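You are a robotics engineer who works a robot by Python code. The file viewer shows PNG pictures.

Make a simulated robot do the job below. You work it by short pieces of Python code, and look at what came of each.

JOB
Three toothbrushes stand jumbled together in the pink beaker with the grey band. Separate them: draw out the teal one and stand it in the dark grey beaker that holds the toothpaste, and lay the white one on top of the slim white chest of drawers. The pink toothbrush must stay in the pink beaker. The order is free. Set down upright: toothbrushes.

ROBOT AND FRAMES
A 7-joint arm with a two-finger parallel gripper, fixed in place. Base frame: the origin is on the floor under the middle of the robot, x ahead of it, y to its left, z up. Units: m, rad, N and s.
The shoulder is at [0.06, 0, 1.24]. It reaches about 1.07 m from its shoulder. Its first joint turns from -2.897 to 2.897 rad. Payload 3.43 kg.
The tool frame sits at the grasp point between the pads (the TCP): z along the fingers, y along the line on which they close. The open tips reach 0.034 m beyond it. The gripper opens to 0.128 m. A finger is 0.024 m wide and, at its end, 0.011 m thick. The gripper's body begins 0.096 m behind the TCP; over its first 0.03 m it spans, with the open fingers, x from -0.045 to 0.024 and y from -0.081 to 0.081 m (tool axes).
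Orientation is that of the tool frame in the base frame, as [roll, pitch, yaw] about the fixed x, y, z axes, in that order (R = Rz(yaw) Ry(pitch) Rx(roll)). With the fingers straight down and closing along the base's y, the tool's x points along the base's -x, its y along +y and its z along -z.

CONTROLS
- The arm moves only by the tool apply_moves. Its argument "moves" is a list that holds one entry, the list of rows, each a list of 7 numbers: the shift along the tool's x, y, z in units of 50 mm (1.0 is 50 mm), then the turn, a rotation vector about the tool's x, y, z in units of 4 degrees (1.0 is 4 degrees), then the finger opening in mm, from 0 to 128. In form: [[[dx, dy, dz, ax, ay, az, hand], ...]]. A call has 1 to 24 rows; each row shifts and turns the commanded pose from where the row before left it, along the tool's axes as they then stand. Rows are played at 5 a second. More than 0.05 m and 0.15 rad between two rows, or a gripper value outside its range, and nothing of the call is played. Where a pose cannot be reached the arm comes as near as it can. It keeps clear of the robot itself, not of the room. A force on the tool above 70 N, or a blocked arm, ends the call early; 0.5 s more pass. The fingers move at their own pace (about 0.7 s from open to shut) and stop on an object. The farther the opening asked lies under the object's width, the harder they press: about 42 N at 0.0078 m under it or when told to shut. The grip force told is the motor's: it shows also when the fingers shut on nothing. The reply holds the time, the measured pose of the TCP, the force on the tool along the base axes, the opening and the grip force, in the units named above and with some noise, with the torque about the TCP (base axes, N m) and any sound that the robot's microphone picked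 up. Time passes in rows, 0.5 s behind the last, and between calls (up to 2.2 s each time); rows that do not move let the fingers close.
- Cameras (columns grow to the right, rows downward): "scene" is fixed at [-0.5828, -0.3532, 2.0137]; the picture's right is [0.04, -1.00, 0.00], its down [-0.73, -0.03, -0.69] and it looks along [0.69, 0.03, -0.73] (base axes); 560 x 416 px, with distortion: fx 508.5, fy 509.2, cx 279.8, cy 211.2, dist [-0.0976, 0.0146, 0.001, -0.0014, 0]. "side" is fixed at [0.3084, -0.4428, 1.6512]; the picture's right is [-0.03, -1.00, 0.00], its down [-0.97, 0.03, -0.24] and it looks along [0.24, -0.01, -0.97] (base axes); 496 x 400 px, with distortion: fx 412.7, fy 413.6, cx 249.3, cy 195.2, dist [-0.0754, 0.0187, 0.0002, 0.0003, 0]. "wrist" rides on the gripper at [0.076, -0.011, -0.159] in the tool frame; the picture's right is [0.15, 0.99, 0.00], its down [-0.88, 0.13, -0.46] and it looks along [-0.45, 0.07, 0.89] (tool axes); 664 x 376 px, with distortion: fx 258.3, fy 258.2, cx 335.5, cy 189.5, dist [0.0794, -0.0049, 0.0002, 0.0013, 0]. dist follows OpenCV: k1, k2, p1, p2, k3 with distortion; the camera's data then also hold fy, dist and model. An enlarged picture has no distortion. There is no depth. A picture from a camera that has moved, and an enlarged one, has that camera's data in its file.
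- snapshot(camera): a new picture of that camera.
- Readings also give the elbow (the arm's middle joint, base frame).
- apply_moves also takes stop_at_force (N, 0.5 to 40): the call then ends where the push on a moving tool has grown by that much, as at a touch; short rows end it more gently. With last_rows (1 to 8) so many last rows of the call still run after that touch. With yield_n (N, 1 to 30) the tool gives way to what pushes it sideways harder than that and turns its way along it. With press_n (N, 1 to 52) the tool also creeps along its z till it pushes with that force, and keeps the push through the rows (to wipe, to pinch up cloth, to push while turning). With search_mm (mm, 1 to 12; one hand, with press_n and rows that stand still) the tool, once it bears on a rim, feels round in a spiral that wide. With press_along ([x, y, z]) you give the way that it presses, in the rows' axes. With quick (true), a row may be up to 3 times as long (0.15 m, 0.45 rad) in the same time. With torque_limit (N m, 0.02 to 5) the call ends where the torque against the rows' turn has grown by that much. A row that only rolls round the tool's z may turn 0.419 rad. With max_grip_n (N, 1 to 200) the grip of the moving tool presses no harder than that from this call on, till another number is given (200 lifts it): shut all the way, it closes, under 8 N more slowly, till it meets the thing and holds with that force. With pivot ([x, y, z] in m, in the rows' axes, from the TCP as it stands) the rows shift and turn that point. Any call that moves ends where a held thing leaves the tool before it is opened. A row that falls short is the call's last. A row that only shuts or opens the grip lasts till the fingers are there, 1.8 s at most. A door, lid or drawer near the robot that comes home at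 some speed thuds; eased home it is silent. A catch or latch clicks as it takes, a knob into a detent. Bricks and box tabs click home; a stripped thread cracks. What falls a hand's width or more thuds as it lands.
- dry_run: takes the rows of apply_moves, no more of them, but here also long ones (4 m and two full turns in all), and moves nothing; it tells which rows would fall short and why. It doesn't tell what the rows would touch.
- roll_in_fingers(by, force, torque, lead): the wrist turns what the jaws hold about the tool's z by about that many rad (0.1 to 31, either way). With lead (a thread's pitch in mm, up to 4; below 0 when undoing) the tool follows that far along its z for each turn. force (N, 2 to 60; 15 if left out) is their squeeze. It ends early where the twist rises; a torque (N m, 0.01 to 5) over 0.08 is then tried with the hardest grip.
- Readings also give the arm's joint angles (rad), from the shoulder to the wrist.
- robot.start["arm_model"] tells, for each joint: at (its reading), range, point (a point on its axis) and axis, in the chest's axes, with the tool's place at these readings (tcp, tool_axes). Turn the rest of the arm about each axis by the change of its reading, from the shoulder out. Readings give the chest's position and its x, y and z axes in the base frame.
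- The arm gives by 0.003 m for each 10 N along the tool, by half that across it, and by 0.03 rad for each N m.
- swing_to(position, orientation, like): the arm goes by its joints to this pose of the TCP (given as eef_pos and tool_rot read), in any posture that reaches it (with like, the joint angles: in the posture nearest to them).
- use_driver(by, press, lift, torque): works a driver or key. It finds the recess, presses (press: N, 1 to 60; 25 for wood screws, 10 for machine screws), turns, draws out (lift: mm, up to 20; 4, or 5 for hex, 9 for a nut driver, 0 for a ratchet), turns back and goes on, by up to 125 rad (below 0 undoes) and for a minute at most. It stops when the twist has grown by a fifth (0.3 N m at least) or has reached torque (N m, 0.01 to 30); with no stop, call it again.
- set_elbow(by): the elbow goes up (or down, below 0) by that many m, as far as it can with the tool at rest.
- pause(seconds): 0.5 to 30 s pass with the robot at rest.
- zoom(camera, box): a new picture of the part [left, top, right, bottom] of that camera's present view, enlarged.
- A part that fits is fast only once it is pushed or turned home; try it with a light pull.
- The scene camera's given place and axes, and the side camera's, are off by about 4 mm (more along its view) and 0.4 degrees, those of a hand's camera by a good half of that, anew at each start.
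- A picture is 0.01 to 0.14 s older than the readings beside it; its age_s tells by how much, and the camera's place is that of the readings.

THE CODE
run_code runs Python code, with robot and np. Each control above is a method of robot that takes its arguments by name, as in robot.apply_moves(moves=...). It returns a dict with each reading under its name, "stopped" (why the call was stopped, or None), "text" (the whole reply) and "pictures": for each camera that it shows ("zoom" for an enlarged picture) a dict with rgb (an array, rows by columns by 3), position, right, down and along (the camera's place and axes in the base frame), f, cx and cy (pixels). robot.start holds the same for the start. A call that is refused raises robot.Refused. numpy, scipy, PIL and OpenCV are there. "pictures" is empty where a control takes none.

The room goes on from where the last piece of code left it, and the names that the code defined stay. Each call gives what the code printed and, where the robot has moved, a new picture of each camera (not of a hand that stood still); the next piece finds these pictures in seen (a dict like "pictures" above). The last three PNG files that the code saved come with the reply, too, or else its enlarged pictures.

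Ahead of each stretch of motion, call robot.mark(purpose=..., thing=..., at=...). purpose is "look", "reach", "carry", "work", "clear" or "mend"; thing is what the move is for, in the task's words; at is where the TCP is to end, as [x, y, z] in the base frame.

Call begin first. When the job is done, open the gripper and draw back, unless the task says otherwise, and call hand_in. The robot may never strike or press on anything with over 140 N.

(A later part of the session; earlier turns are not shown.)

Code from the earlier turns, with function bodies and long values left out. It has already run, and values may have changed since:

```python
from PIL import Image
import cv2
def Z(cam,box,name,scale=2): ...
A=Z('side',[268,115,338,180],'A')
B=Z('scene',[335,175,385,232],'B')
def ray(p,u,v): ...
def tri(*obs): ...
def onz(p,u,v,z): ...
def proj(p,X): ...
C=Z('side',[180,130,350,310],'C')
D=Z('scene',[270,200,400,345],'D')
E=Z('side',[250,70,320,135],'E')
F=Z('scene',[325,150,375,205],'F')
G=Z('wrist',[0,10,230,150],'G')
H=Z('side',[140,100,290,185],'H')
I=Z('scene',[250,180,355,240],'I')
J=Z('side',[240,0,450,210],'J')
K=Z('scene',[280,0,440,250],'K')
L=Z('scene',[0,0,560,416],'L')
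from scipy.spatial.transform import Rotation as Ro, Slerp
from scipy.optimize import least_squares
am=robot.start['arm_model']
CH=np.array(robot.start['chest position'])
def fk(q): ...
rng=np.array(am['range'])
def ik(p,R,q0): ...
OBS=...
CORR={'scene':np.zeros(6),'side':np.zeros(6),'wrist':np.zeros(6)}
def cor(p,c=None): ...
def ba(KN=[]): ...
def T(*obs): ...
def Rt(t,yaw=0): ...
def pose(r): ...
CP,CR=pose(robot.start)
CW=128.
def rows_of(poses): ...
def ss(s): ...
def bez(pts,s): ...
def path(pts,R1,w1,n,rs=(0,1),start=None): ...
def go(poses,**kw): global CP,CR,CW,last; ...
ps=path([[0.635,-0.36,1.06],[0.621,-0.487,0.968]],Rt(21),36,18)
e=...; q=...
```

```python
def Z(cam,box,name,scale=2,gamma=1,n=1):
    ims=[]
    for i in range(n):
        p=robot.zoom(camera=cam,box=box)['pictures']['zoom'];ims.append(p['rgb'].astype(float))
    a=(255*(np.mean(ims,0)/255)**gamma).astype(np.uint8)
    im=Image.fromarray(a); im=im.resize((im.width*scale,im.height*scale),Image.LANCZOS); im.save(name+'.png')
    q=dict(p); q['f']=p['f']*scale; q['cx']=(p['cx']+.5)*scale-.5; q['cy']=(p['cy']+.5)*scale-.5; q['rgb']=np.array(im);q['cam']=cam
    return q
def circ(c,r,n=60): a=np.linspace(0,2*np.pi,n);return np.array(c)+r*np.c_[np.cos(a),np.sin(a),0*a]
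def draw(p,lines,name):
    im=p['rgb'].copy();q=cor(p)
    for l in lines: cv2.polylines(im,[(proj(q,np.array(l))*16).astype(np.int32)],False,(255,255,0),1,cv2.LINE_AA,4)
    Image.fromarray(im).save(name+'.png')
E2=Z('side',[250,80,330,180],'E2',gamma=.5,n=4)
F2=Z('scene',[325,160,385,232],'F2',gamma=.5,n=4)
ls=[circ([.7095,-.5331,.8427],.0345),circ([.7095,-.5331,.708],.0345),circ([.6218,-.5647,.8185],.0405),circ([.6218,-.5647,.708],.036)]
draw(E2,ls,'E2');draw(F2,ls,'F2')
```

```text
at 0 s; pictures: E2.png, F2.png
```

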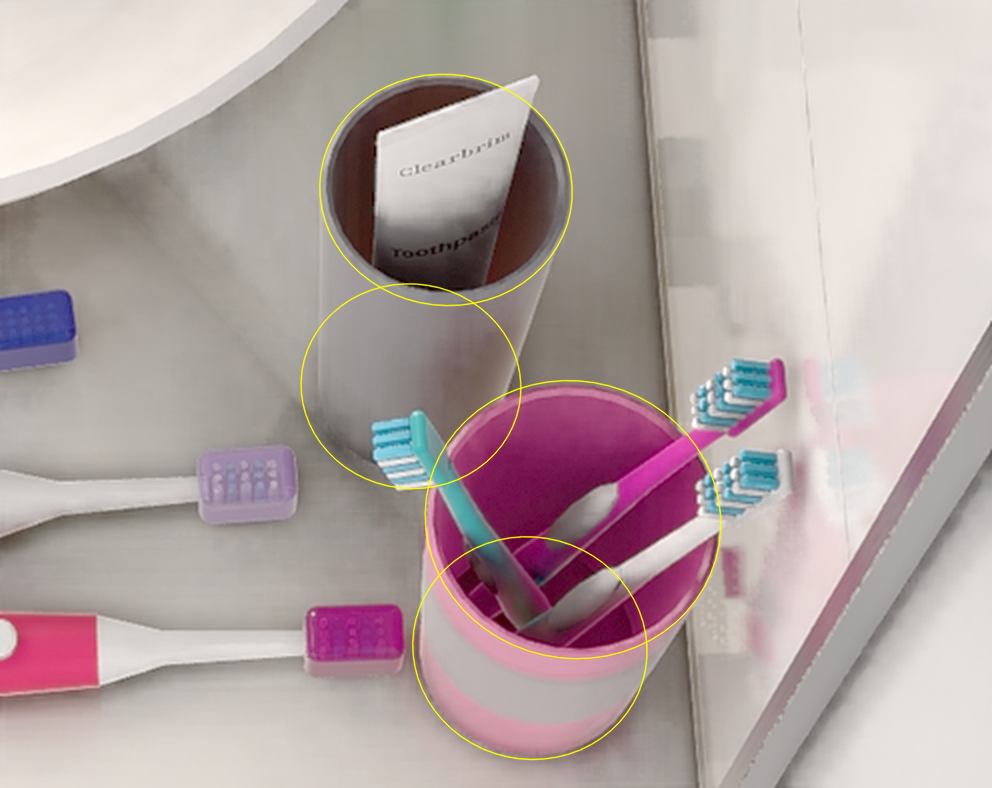

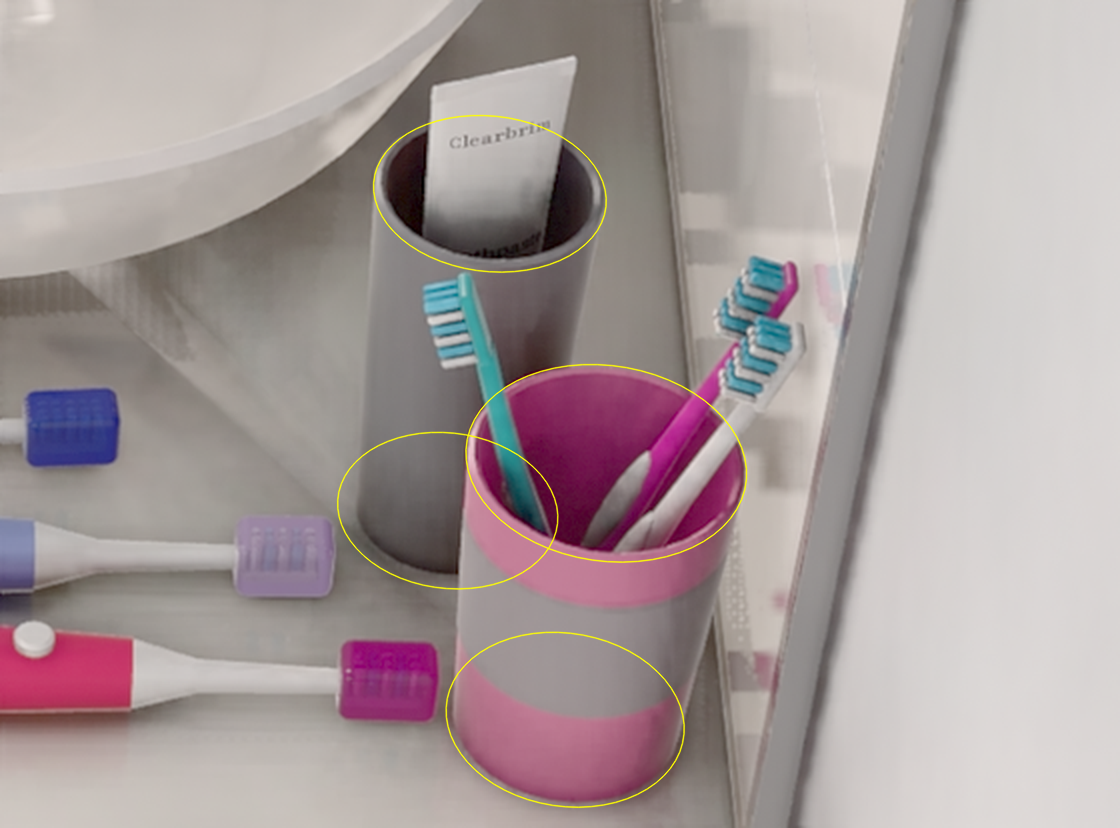

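```python
tgt=[0.621,-0.480,0.962]
ps=path([[0.635,-0.37,1.07],tgt],Rt(30),36,18)
robot.mark(purpose="reach",thing="teal toothbrush",at=tgt)
go(ps);
W1=Z('wrist',[220,90,460,250],'W1',gamma=.7)
S1=Z('scene',[305,130,385,232],'S1',gamma=.7)
```

```text
clock: 4.0
eef_pos: [0.6216, -0.481, 0.9619]
tool_rot: [3.137, 0.522, 1.573]
contact_force: [-0.1, -1.1, -0.8]
moment: [0.0, 0.01, -0.02]
gripper_width: 0.036
grip_force: 0.1
joint angles: [1.243, 1.553, -1.695, 1.463, -2.086, 1.567, -1.319]
elbow: [0.2417, -0.3988, 1.2287]
joints allow a turn about the tool's z of: [4.712, -1.745]
chest position: [0.06, 0.0004, 1.2399]
chest axes: [[1.0, -0.0002, 0.0001], [0.0002, 1.0, 0.0001], [-0.0001, -0.0001, 1.0]]
err [ 0.0006 -0.001  -0.0001] [ 0.0016 -0.004   0.0045]
at 4 s; pictures: scene, wrist, side, W1.png, S1.png
```

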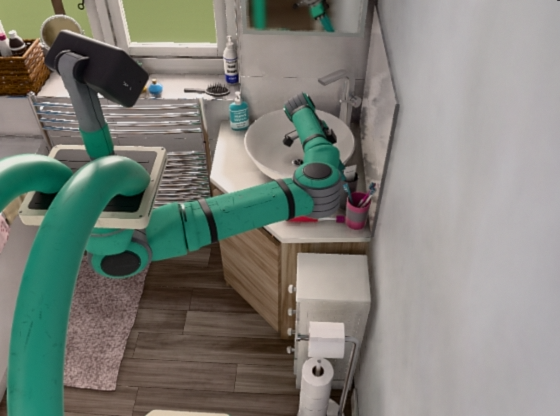

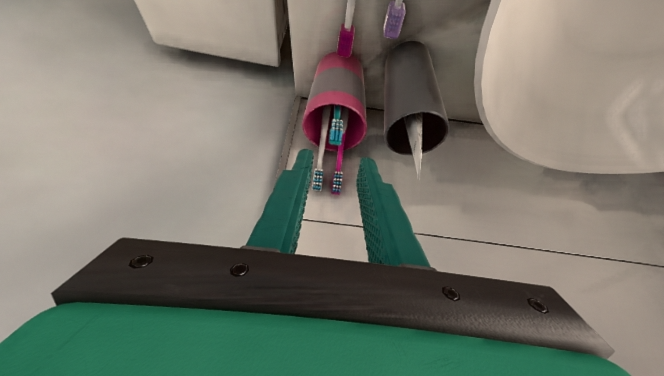

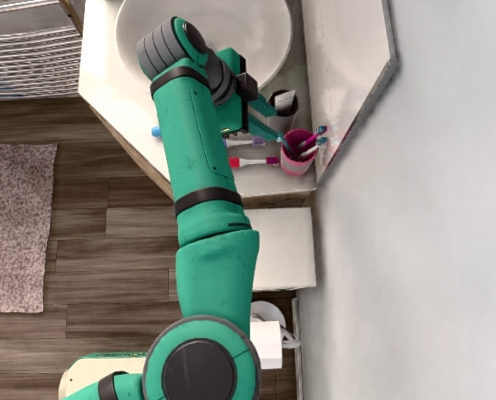

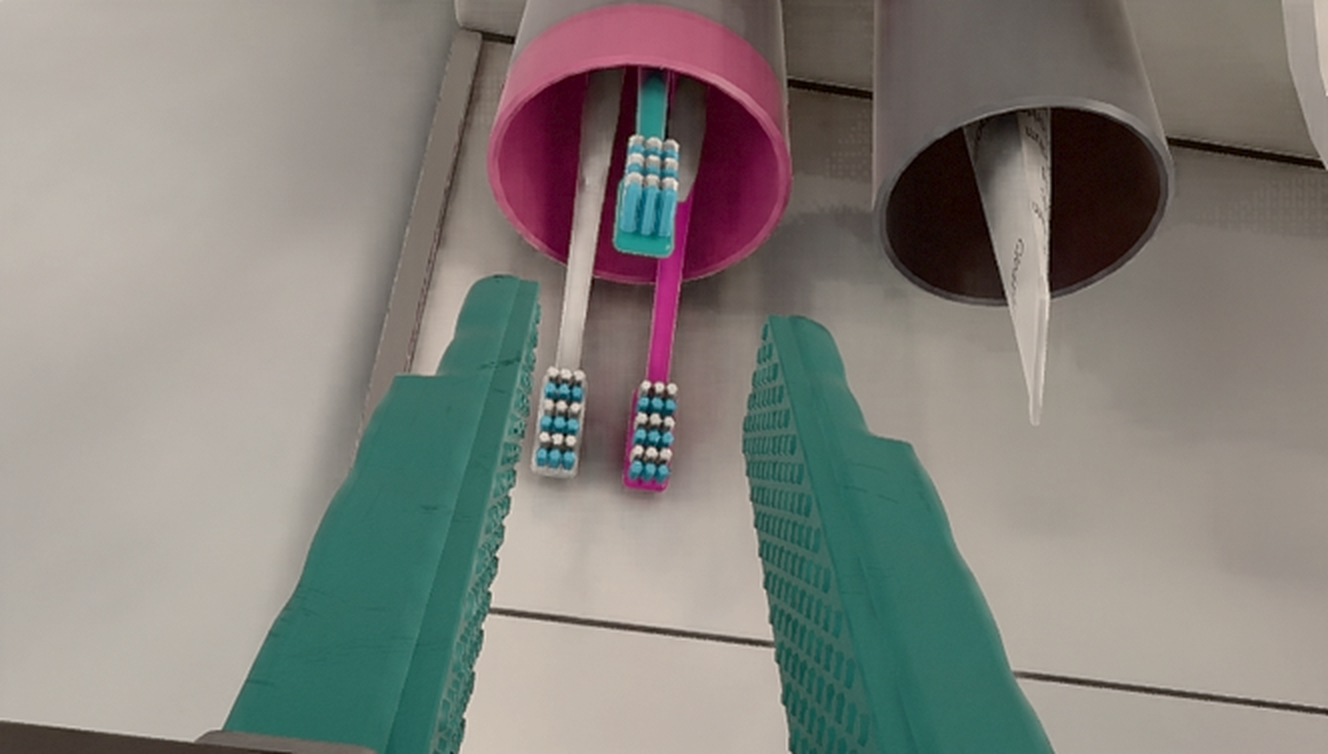

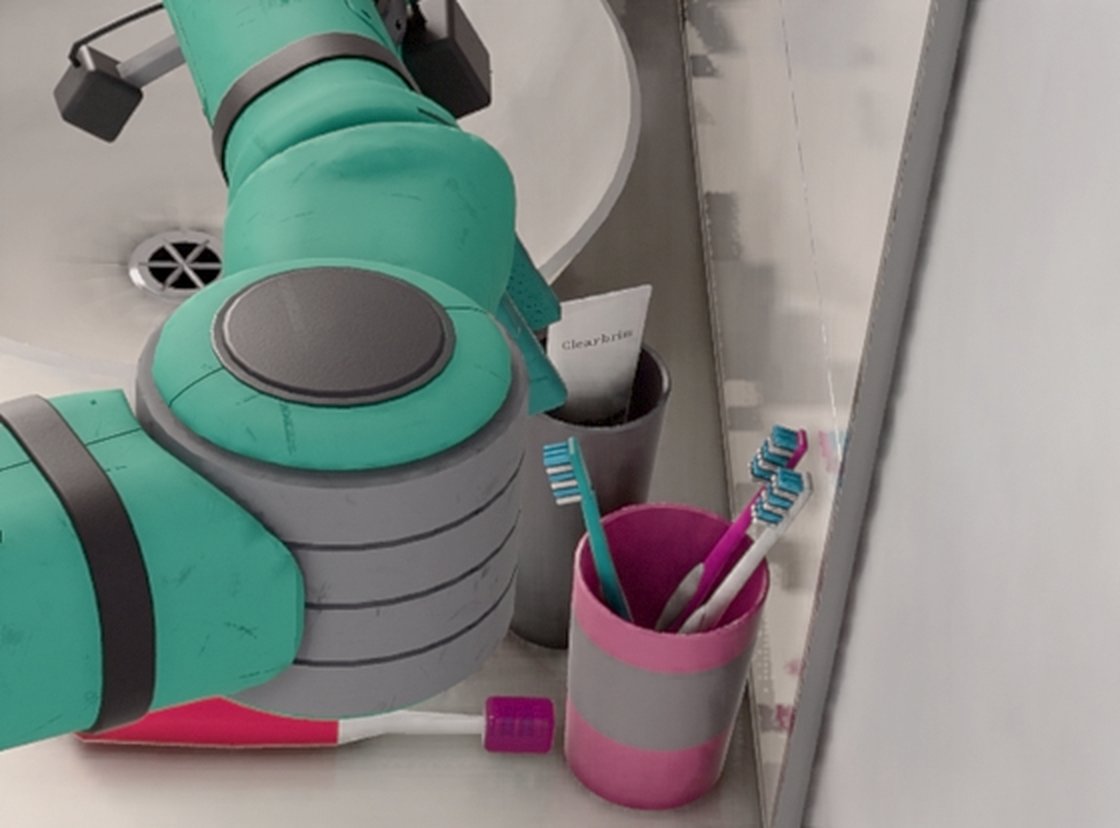

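```python
OBS['tealtip'].append((W1,642,250));OBS['pinktip'].append((W1,646,488));OBS['whitetip'].append((W1,554,474))
OBS['pasteR'].append((W1,1035,424));OBS['pasteL'].append((W1,1045,294))
P=ba()
W2=Z('wrist',[120,0,460,200],'W2',gamma=.7)
S2=Z('side',[230,75,330,170],'S2',gamma=.7)
def fingers(p,R,w):
    out=[]
    for s in(1,-1):
        for y in (w/2,w/2+.011):
            out.append([p+R@np.array([x,s*y,z]) for x,z in((-.012,-.01),(-.012,.034),(.012,.034),(.012,-.01))])
    return out
p,R=pose(last)
draw(S2,fingers(p,R,.036),'S2');draw(W1,fingers(p,R,.036),'W1d')
```

```text
cost 4.948393321577335 maxres 0.6004357768239368
{'scene': array([ 0.0003, -0.0015, -0.0006,  0.0049, -0.0029, -0.0051]), 'side': array([ 0.0003, -0.0002, -0.0009,  0.0016,  0.0027,  0.0037]), 'wrist': array([-0.0008, -0.0007, -0.0003,  0.0013, -0.0012,  0.0001])}
red dot [ 0.6201 -0.3781  0.7384]
pur dot [ 0.6669 -0.3481  0.7381]
blue dot [ 0.7115 -0.2833  0.7379]
chFL [ 0.5193 -0.3676  0.6565]
chFR [ 0.5194 -0.6047  0.6576]
chNL [ 0.3316 -0.3667  0.658 ]
chNR [ 0.3303 -0.6034  0.6631]
pasteL [ 0.7018 -0.5122  0.8911]
pasteR [ 0.7166 -0.5544  0.8915]
tealtip [ 0.6197 -0.5181  0.8888]
pinktip [ 0.632  -0.6108  0.8866]
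whitetip [ 0.6073 -0.6107  0.8861]
panel top [ 0.5608 -0.6106  1.2461]
cntL [ 0.5368 -0.3134  0.7113]
cntR [ 0.5566 -0.6123  0.71  ]
at 4 s; pictures: W2.png, S2.png, W1d.png
```

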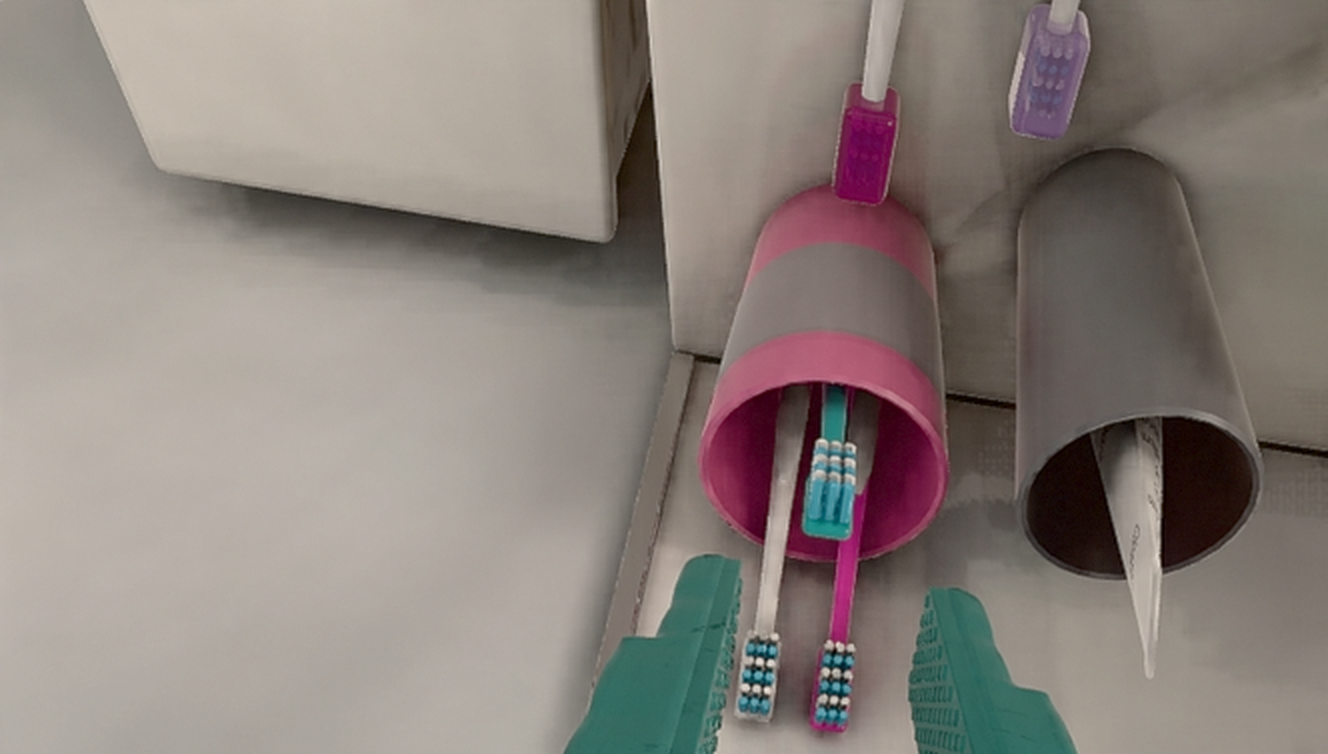

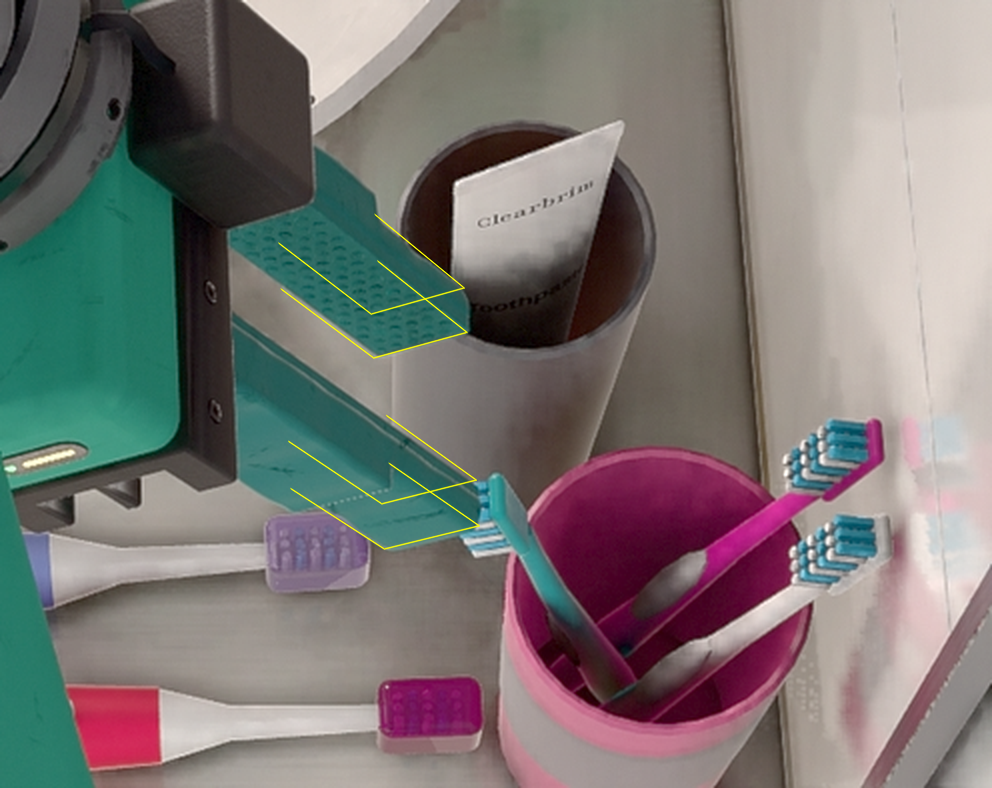

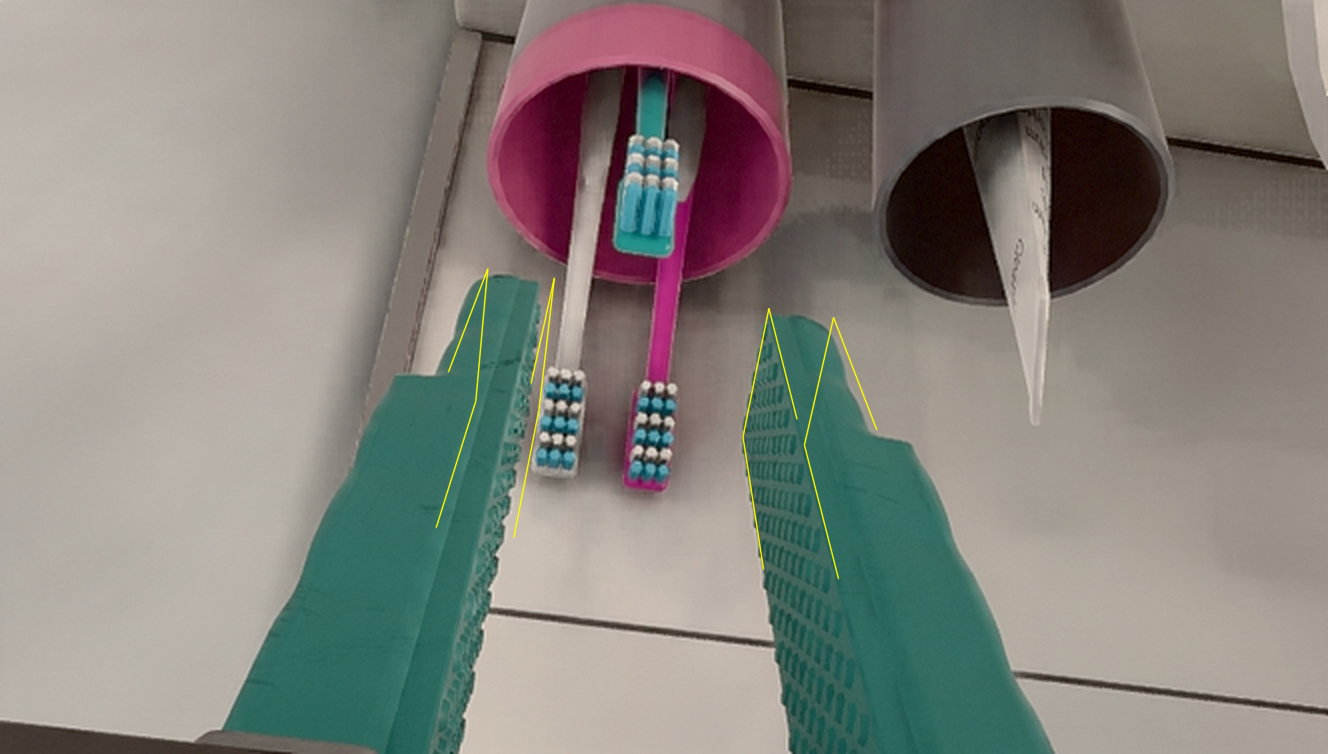

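```python
OBS['chFR'].append((W2,609,241));OBS['chNR'].append((W2,158,169))
p,R=pose(last)
KN=[(p+R@[.0115,-.019,.0335],W1,538,281),(p+R@[.0115,.019,.0335],W1,770,315),(p+R@[.012,.019,.034],S2,377,356),(p+R@[-.012,.019,.034],S2,470,330)]
P=ba(KN)
def line_fit(*obs):
    # obs: (pic,(u,v),(u,v)) -> direction
    ns=[]
    for p,a,b in obs:
        q=cor(p);n=np.cross(ray(q,*a)[1],ray(q,*b)[1]);ns.append(n/np.linalg.norm(n))
    u,s,vt=np.linalg.svd(np.array(ns));d=vt[-1];return d*np.sign(d[2]),s
print('teal',line_fit((A,(220,238),(385,510)),(B,(369,148),(452,440)),(W1,(642,250),(654,80))))
print('white',line_fit((A,(787,297),(540,470)),(B,(789,208),(617,450)),(W1,(554,474),(591,175))))
print('pink',line_fit((A,(775,158),(535,342)),(B,(780,130),(612,372)),(W1,(646,488),(679,205))))
def fit_circle(obs,c0):
    def f(x):
        r=[]
        for p,pts in obs:
            q=cor(p)
            for u,v in pts:
                o,d=ray(q,u,v);X=o+d*(x[2]-o[2])/d[2];r.append(np.hypot(*(X[:2]-x[:2]))-x[3])
        return np.array(r)*1000
    s=least_squares(f,c0);return s.x.round(4),np.abs(s.fun).max()
print('grey',fit_circle([(E,[(291,405),(671,410),(480,235),(490,583)]),(F,[(392,395),(693,405),(550,503)]),(W1,[(878,220),(1173,170),(1050,96),(1000,306)])],[.71,-.533,.84,.034]))
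print('pink',fit_circle([(A,[(232,370),(684,390),(450,168),(470,575)]),(B,[(371,350),(722,380),(535,247),(560,483)]),(W1,[(487,160),(792,180),(645,58),(640,284)])],[.62,-.565,.82,.04]))
```

```text
cost 8.08778741030756 maxres 0.901888479208597
{'scene': array([-0.0001, -0.0017, -0.0023,  0.0052, -0.0036, -0.0036]), 'side': array([ 0.0009, -0.0007, -0.0009,  0.0018,  0.0005,  0.0047]), 'wrist': array([-0.    , -0.0014,  0.0008, -0.0006, -0.0009, -0.0017])}
red dot [ 0.6212 -0.3766  0.7381]
pur dot [ 0.6678 -0.3466  0.738 ]
blue dot [ 0.7123 -0.2817  0.7382]
chFL [ 0.5202 -0.3659  0.6562]
chFR [ 0.5193 -0.6029  0.6583]
chNL [ 0.3323 -0.3649  0.6574]
chNR [ 0.3314 -0.6019  0.6609]
pasteL [ 0.7018 -0.511   0.8918]
pasteR [ 0.7168 -0.5533  0.892 ]
tealtip [ 0.6203 -0.517   0.8892]
pinktip [ 0.6326 -0.6097  0.8868]
whitetip [ 0.608  -0.6097  0.8862]
panel top [ 0.5608 -0.61    1.2468]
cntL [ 0.5377 -0.3118  0.7112]
cntR [ 0.5573 -0.6109  0.7095]
teal (array([-0.00126989,  0.28887688,  0.95736541]), array([1.4279709 , 0.98024987, 0.00304922]))
white (array([ 0.00723022, -0.3505971 ,  0.93649848]), array([1.56949768, 0.73256549, 0.00498463]))
pink (array([-8.54222808e-04, -3.38857396e-01,  9.40837359e-01]), array([1.58699869e+00, 6.93854147e-01, 1.26343353e-03]))
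grey (array([ 0.7096, -0.5326,  0.8453,  0.0339]), np.float64(0.7615440565246212))
pink (array([ 0.6208, -0.5638,  0.8223,  0.0394]), np.float64(1.6696645264209082))
at 4 s; pictures: none, as the robot has not moved
```

```python
ut=np.array([-0.001,0.289,0.957]);ttip=P['tealtip'].copy()
Rg=Rt(30);pg=ttip-0.013*ut-0.017*Rg[:,2]+0.001*Rg[:,0]
print(pg)
robot.mark(purpose="reach",thing="teal toothbrush",at=pg.tolist())
go(path([pg],Rg,26,7));
W3=Z('wrist',[220,90,460,250],'W3',gamma=.7)
S3=Z('side',[240,95,340,180],'S3',gamma=.7)
```

```text
[ 0.62028612 -0.51143861  0.89097668]
clock: 5.9
eef_pos: [0.6199, -0.5106, 0.8912]
tool_rot: [-3.14, 0.523, 1.572]
contact_force: [0.9, 0.1, -0.1]
moment: [0.03, 0.02, 0.03]
gripper_width: 0.0263
grip_force: 0.0
joint angles: [1.232, 1.466, -1.752, 1.346, -2.155, 1.463, -1.361]
elbow: [0.2418, -0.393, 1.1878]
joints allow a turn about the tool's z of: [4.712, -1.745]
chest position: [0.06, 0.0004, 1.2399]
chest axes: [[1.0, -0.0002, 0.0001], [0.0002, 1.0, 0.0001], [-0.0001, -0.0001, 1.0]]
err [-0.0004  0.0008  0.0002] [0.0006 0.0014 0.0004]
at 6 s; pictures: scene, wrist, side, W3.png, S3.png
```

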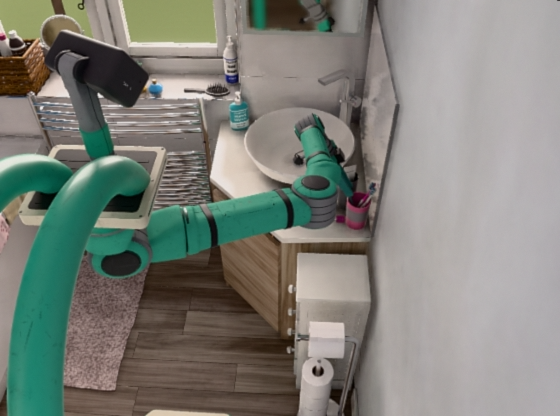

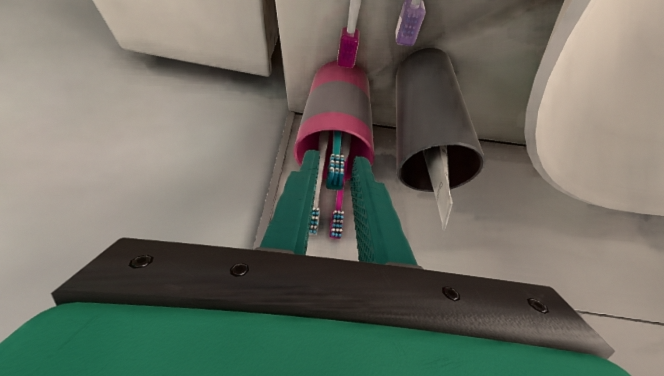

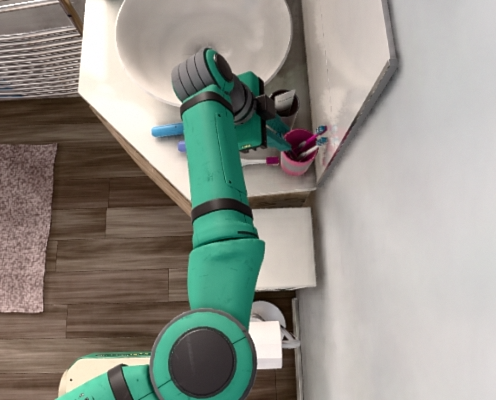

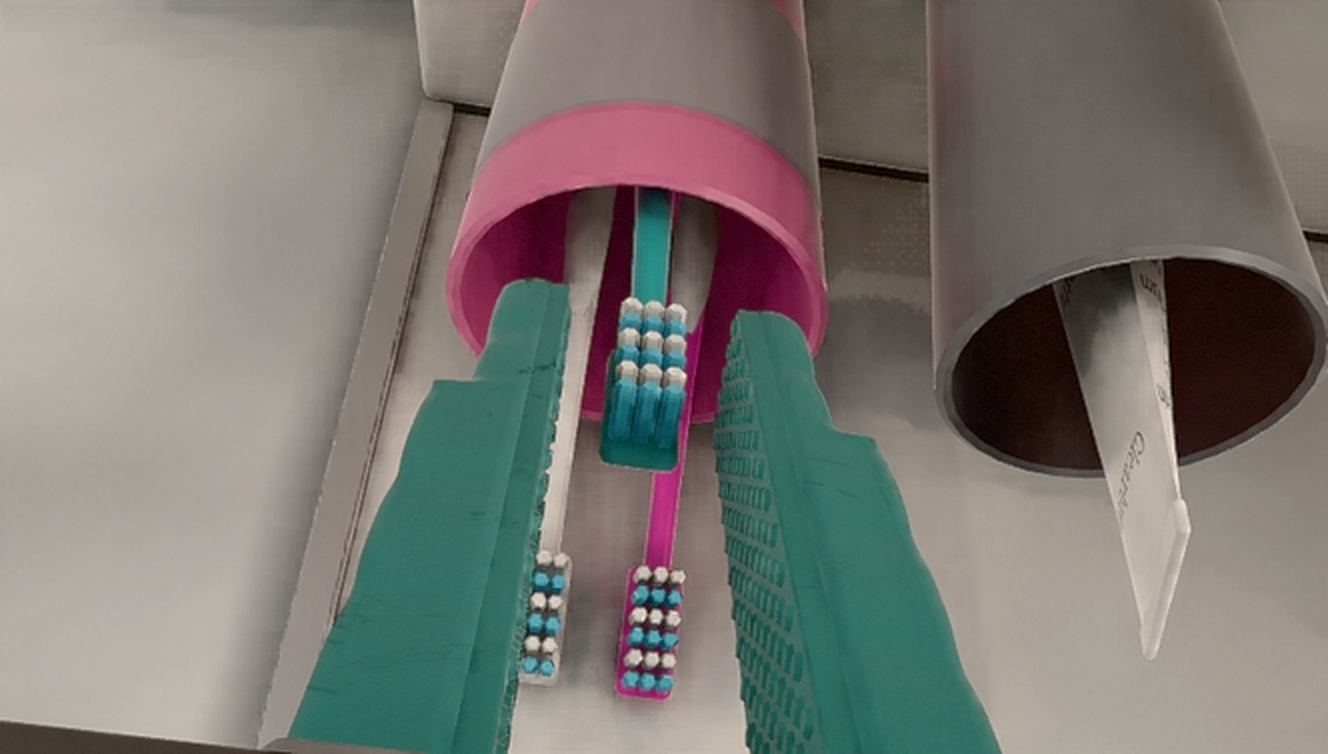

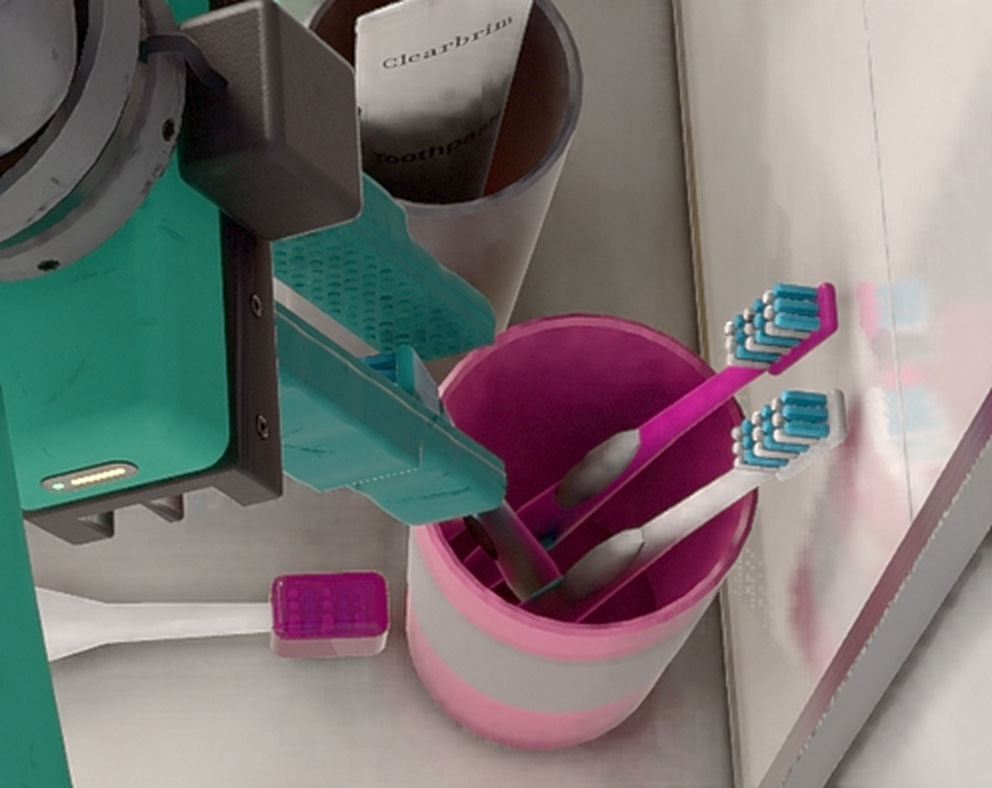

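```python
OBS['tealtip'].append((W3,638,462));OBS['pinktip'].append((W3,642,696));OBS['pasteR'].append((W3,1150,659));OBS['pasteL'].append((W3,1185,527))
robot.mark(purpose="reach",thing="teal toothbrush",at=pg.tolist())
go([(CP,CR,0)],max_grip_n=25)
pG,RG=pose(last)
print(last['gripper_width'],last['grip_force'])
if 0.006<last['gripper_width']<0.016 and last['grip_force']>15:
    tgt=CP+0.05*ut
    robot.mark(purpose="carry",thing="teal toothbrush",at=tgt.tolist())
    go(path([tgt],CR,0,7))
W4=Z('wrist',[220,40,460,220],'W4',gamma=.7)
S4=Z('scene',[320,155,390,232],'S4',gamma=.7)
```

```text
clock: 7.2
eef_pos: [0.6197, -0.5109, 0.891]
tool_rot: [-3.141, 0.524, 1.574]
contact_force: [-0.2, 1.5, 0.6]
mean force: [-0.14, -0.03, 0.31]
moment: [-0.01, 0.01, 0.01]
gripper_width: 0.0108
grip_force: 21.1
joint angles: [1.232, 1.466, -1.752, 1.346, -2.157, 1.461, -1.361]
elbow: [0.2418, -0.393, 1.1878]
joints allow a turn about the tool's z of: [4.712, -1.745]
chest position: [0.06, 0.0004, 1.2399]
chest axes: [[1.0, -0.0002, 0.0001], [0.0002, 1.0, 0.0001], [-0.0001, -0.0001, 1.0]]
err [-0.0006  0.0005  0.    ] [-0.0004  0.0005  0.0029]
0.0108 21.1
clock: 9.2
eef_pos: [0.62, -0.495, 0.9384]
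tool_rot: [-3.141, 0.526, 1.574]
contact_force: [-0.1, 0.2, -0.2]
moment: [-0.01, 0.01, 0.02]
gripper_width: 0.0107
grip_force: 24.9
joint angles: [1.243, 1.529, -1.719, 1.417, -2.107, 1.525, -1.342]
elbow: [0.2396, -0.3952, 1.2169]
joints allow a turn about the tool's z of: [4.712, -1.745]
chest position: [0.06, 0.0004, 1.2399]
chest axes: [[1.0, -0.0002, 0.0001], [0.0002, 1.0, 0.0001], [-0.0001, -0.0001, 1.0]]
err [-0.0002  0.002  -0.0004] [-0.0024  0.0005  0.0029]
at 9 s; pictures: scene, wrist, side, W4.png, S4.png
```

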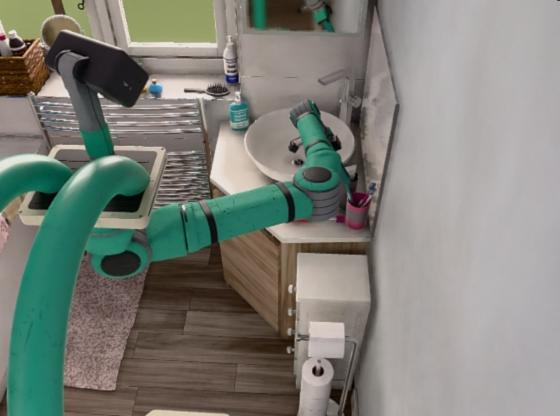

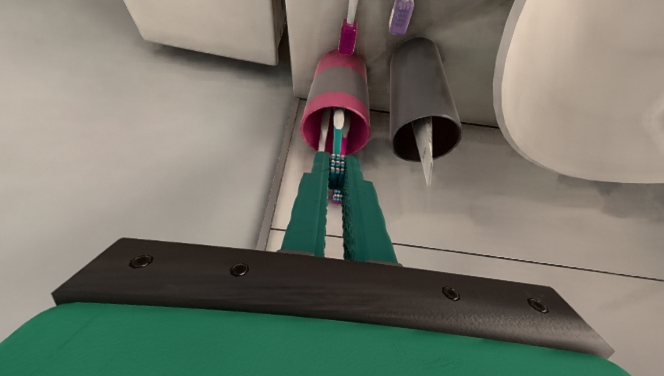

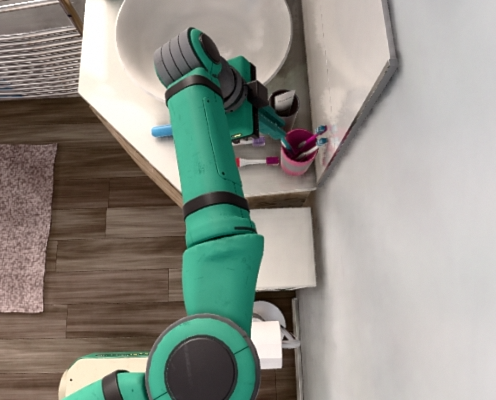

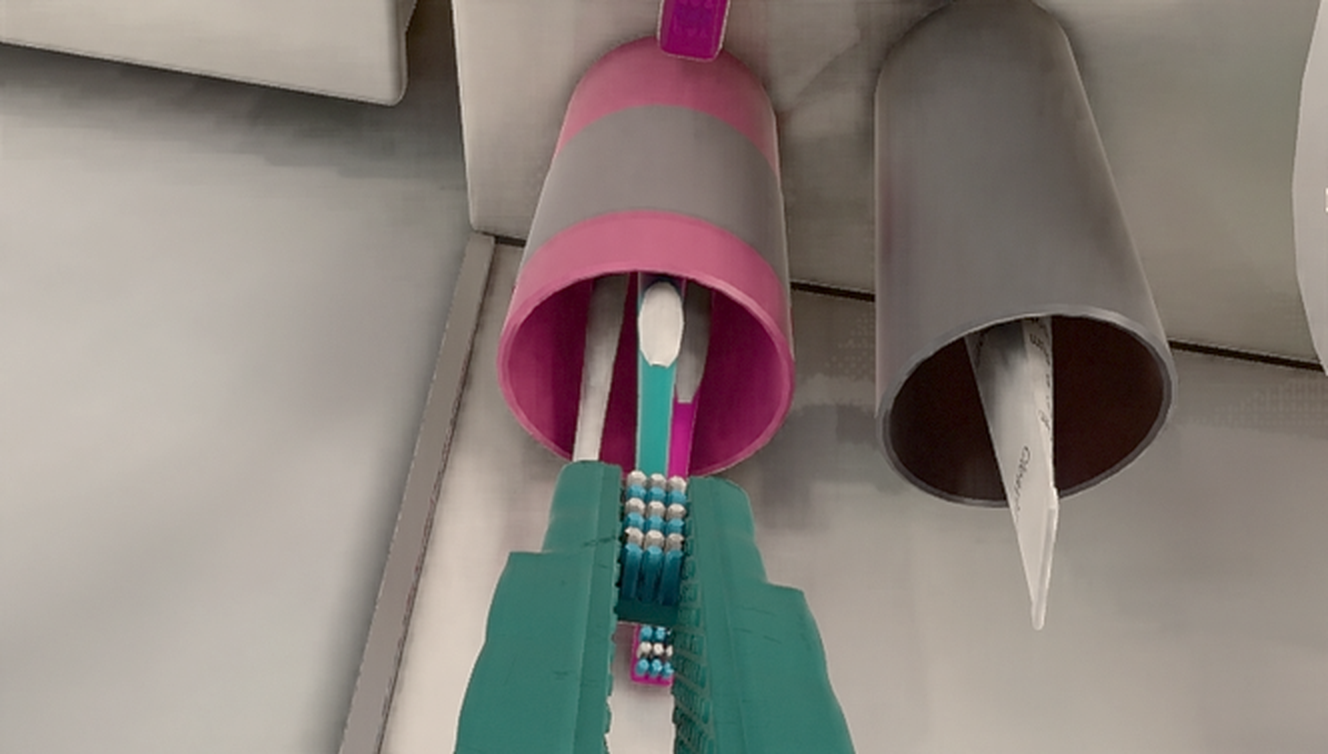

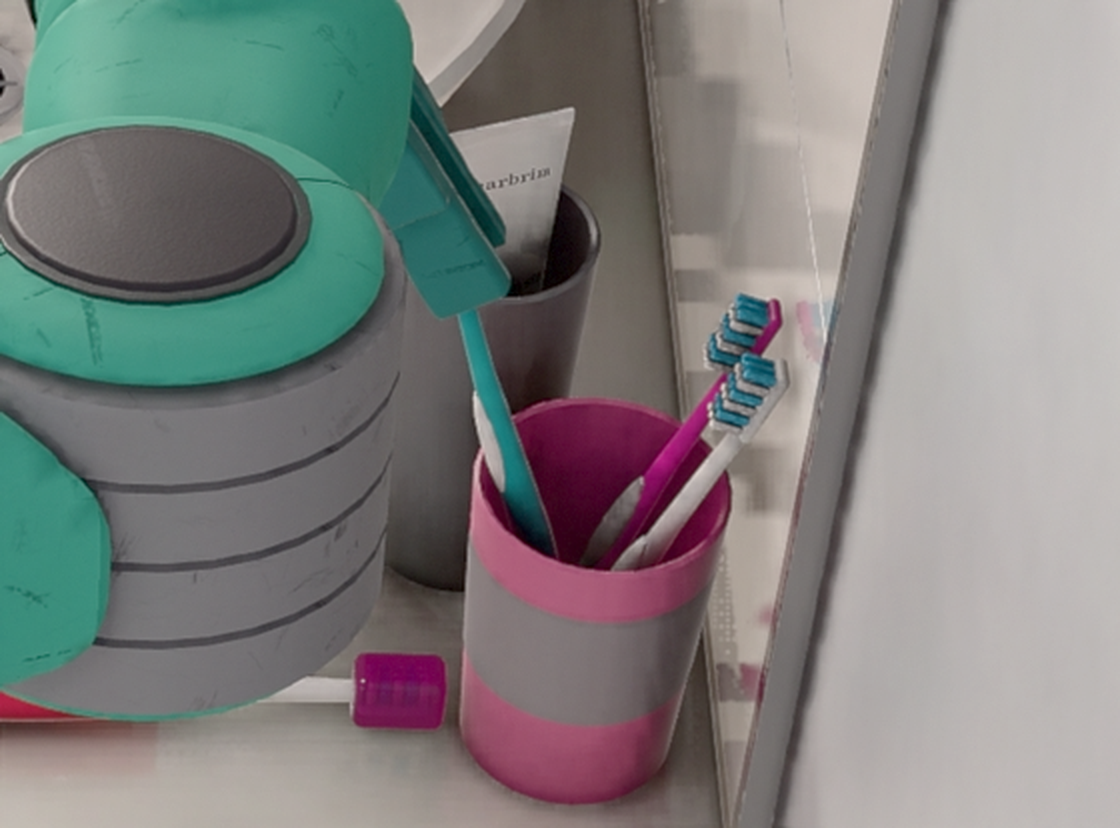

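```python
P=ba(KN)
print('panel base',[onz(cor(J),*uv,.71) for uv in((379,690),(352,340),(326,2))],'top',onz(cor(J),628,2,1.2468))
print('grey',fit_circle([(E,[(291,405),(671,410),(480,235),(490,583)]),(F,[(392,395),(693,405),(550,503)]),(W1,[(878,220),(1173,170),(1050,96),(1000,306)]),(W3,[(936,390),(1170,245),(1090,478)])],[.71,-.533,.84,.034]))
print('pink now',fit_circle([(S4,[(470,480),(732,500),(590,397),(610,573)]),(W4,[(497,360),(796,380),(650,263),(660,480)])],[.62,-.565,.82,.04]))
ttip=P['tealtip'].copy()
tipL=RG.T@(ttip-pG);uL=RG.T@ut;print(tipL,uL)
p,R=pose(last)
draw(S4,[[p+R@tipL,p+R@(tipL-.184*uL)],circ([.6208,-.5638,.8223],.0394)],'S4d')
GC=np.array([.7096,-.5326,.845]);nn=np.array([-.942,-.334,0])
Rh=Rt(13.2,14);bot=GC+.020*nn+[0,0,.022];ph=bot-Rh@(tipL-.184*uL);print(ph,Rh@uL)
ps=path([CP+[0,.012,.08],CP+[-.005,.0,.15],ph+[-.02,0,.025],ph],Rh,0,16,rs=(.25,1))
for p,R,w in ps:print(p.round(3),(p+R@(tipL-.184*uL)).round(3))
print(robot.dry_run(moves=[rows_of(ps)])['text'])
```

```text
cost 13.23345815027938 maxres 1.558286324155599
{'scene': array([-0.0002, -0.0015, -0.0019,  0.0054, -0.0034, -0.0019]), 'side': array([ 0.0009, -0.001 , -0.0012,  0.0014,  0.0005,  0.006 ]), 'wrist': array([ 0.0003, -0.0011, -0.0003,  0.0001, -0.0008, -0.0023])}
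red dot [ 0.6208 -0.3768  0.7387]
pur dot [ 0.6676 -0.3469  0.7385]
blue dot [ 0.7122 -0.282   0.7384]
chFL [ 0.5201 -0.3658  0.6563]
chFR [ 0.5191 -0.6029  0.6576]
chNL [ 0.3322 -0.3646  0.6577]
chNR [ 0.3309 -0.6016  0.6608]
pasteL [ 0.7024 -0.5116  0.8904]
pasteR [ 0.7173 -0.5538  0.891 ]
tealtip [ 0.6202 -0.5173  0.8884]
pinktip [ 0.6323 -0.6101  0.8864]
whitetip [ 0.608  -0.6101  0.8857]
panel top [ 0.5614 -0.6108  1.2457]
cntL [ 0.5376 -0.3118  0.7113]
cntR [ 0.557  -0.611   0.7092]
panel base [array([ 0.5669, -0.6115,  0.71  ]), array([ 0.8179, -0.6127,  0.71  ]), array([ 1.0918, -0.614 ,  0.71  ])] top [ 0.6421 -0.6124  1.2468]
grey (array([ 0.7101, -0.533 ,  0.8442,  0.0342]), np.float64(1.192886337394436))
pink now (array([ 0.6205, -0.5632,  0.8217,  0.0398]), np.float64(1.459912657058318))
[-0.00426998  0.00045838  0.00542062] [-2.28607656e-01 -6.50902672e-04 -9.73195312e-01]
[ 0.68890889 -0.53424543  1.05524442] [-5.49896462e-04 -4.85034579e-04  9.99685182e-01]
[ 0.62  -0.496  0.942] [ 0.621 -0.556  0.764]
[ 0.62  -0.495  0.952] [ 0.621 -0.555  0.774]
[ 0.62  -0.494  0.968] [ 0.621 -0.553  0.789]
[ 0.62  -0.493  0.986] [ 0.621 -0.552  0.808]
[ 0.621 -0.493  1.007] [ 0.622 -0.552  0.828]
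[ 0.624 -0.496  1.027] [ 0.625 -0.551  0.847]
[ 0.628 -0.5    1.044] [ 0.63  -0.551  0.863]
[ 0.635 -0.506  1.058] [ 0.637 -0.551  0.875]
[ 0.644 -0.512  1.066] [ 0.646 -0.552  0.882]
[ 0.654 -0.519  1.07 ] [ 0.656 -0.552  0.885]
[ 0.664 -0.525  1.07 ] [ 0.667 -0.551  0.884]
[ 0.673 -0.53   1.068] [ 0.676 -0.549  0.88 ]
[ 0.68  -0.533  1.063] [ 0.683 -0.546  0.876]
[ 0.685 -0.534  1.059] [ 0.687 -0.543  0.871]
[ 0.688 -0.534  1.056] [ 0.69  -0.54   0.868]
[ 0.689 -0.534  1.055] [ 0.691 -0.539  0.867]
every row is in reach
at 9 s; pictures: scene, wrist, side, S4d.png
```

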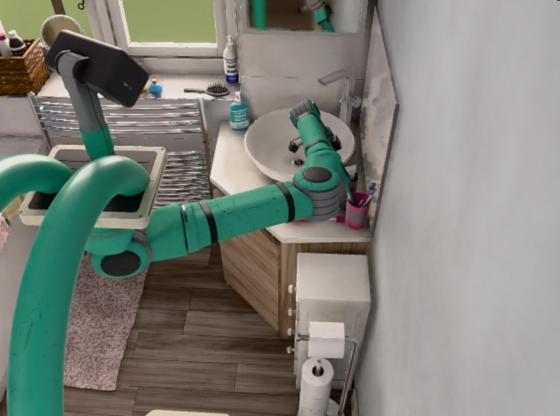

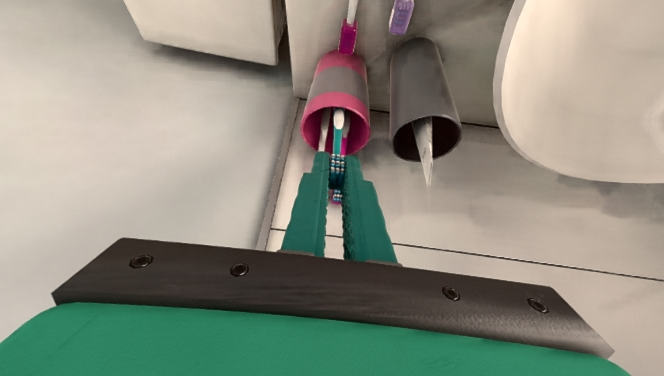

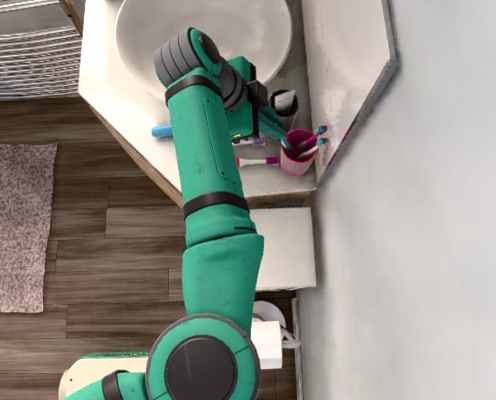

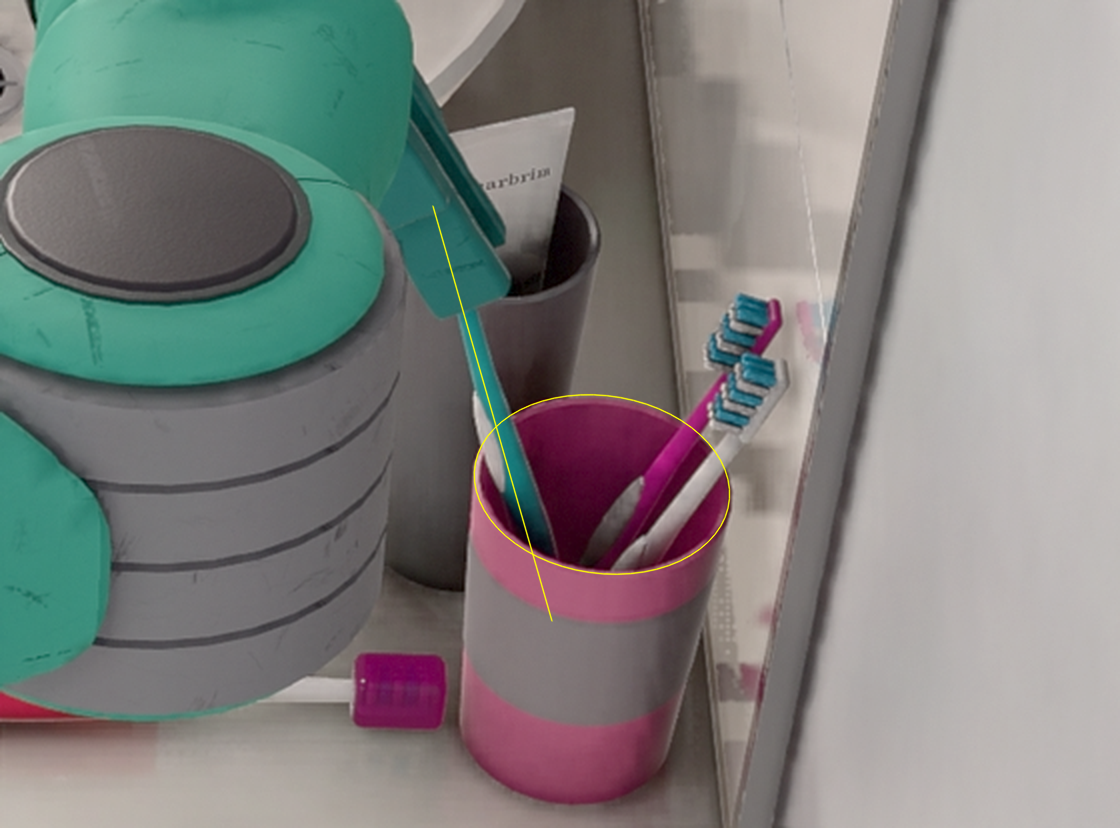

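```python
a=np.radians(11.5);uL=np.array([-np.sin(a),0,-np.cos(a)])
Rh=Rt(11.5,14);bot=GC+.020*nn+[0,0,.022];ph=bot-Rh@(tipL-.184*uL)
ps=path([CP+[0,.012,.08],CP+[-.005,.0,.15],ph+[-.02,0,.025],ph],Rh,0,16,rs=(.25,1))
robot.mark(purpose="carry",thing="teal toothbrush",at=ph.tolist())
go(ps);
W5=Z('wrist',[260,80,420,200],'W5',gamma=.6,n=3)
S5=Z('scene',[315,125,385,205],'S5',gamma=.7)
T5=Z('side',[255,65,335,145],'T5',gamma=.7)
```

```text
clock: 12.8
eef_pos: [0.6888, -0.5338, 1.0549]
tool_rot: [3.136, 0.204, 1.812]
contact_force: [0.9, 0.2, 0.0]
moment: [0.0, 0.0, -0.02]
gripper_width: 0.0107
grip_force: 24.7
joint angles: [1.047, 1.63, -1.51, 0.808, -1.747, 1.559, -2.056]
elbow: [0.3128, -0.3559, 1.2696]
joints allow a turn about the tool's z of: [5.061, -0.873]
chest position: [0.0597, 0.0005, 1.2399]
chest axes: [[1.0, 0.0004, 0.0], [-0.0004, 1.0, 0.0001], [0.0, -0.0001, 1.0]]
err [-0.0002  0.0005 -0.0006] [-0.0019 -0.0061 -0.002 ]
at 13 s; pictures: scene, wrist, side, W5.png, S5.png, T5.png
```

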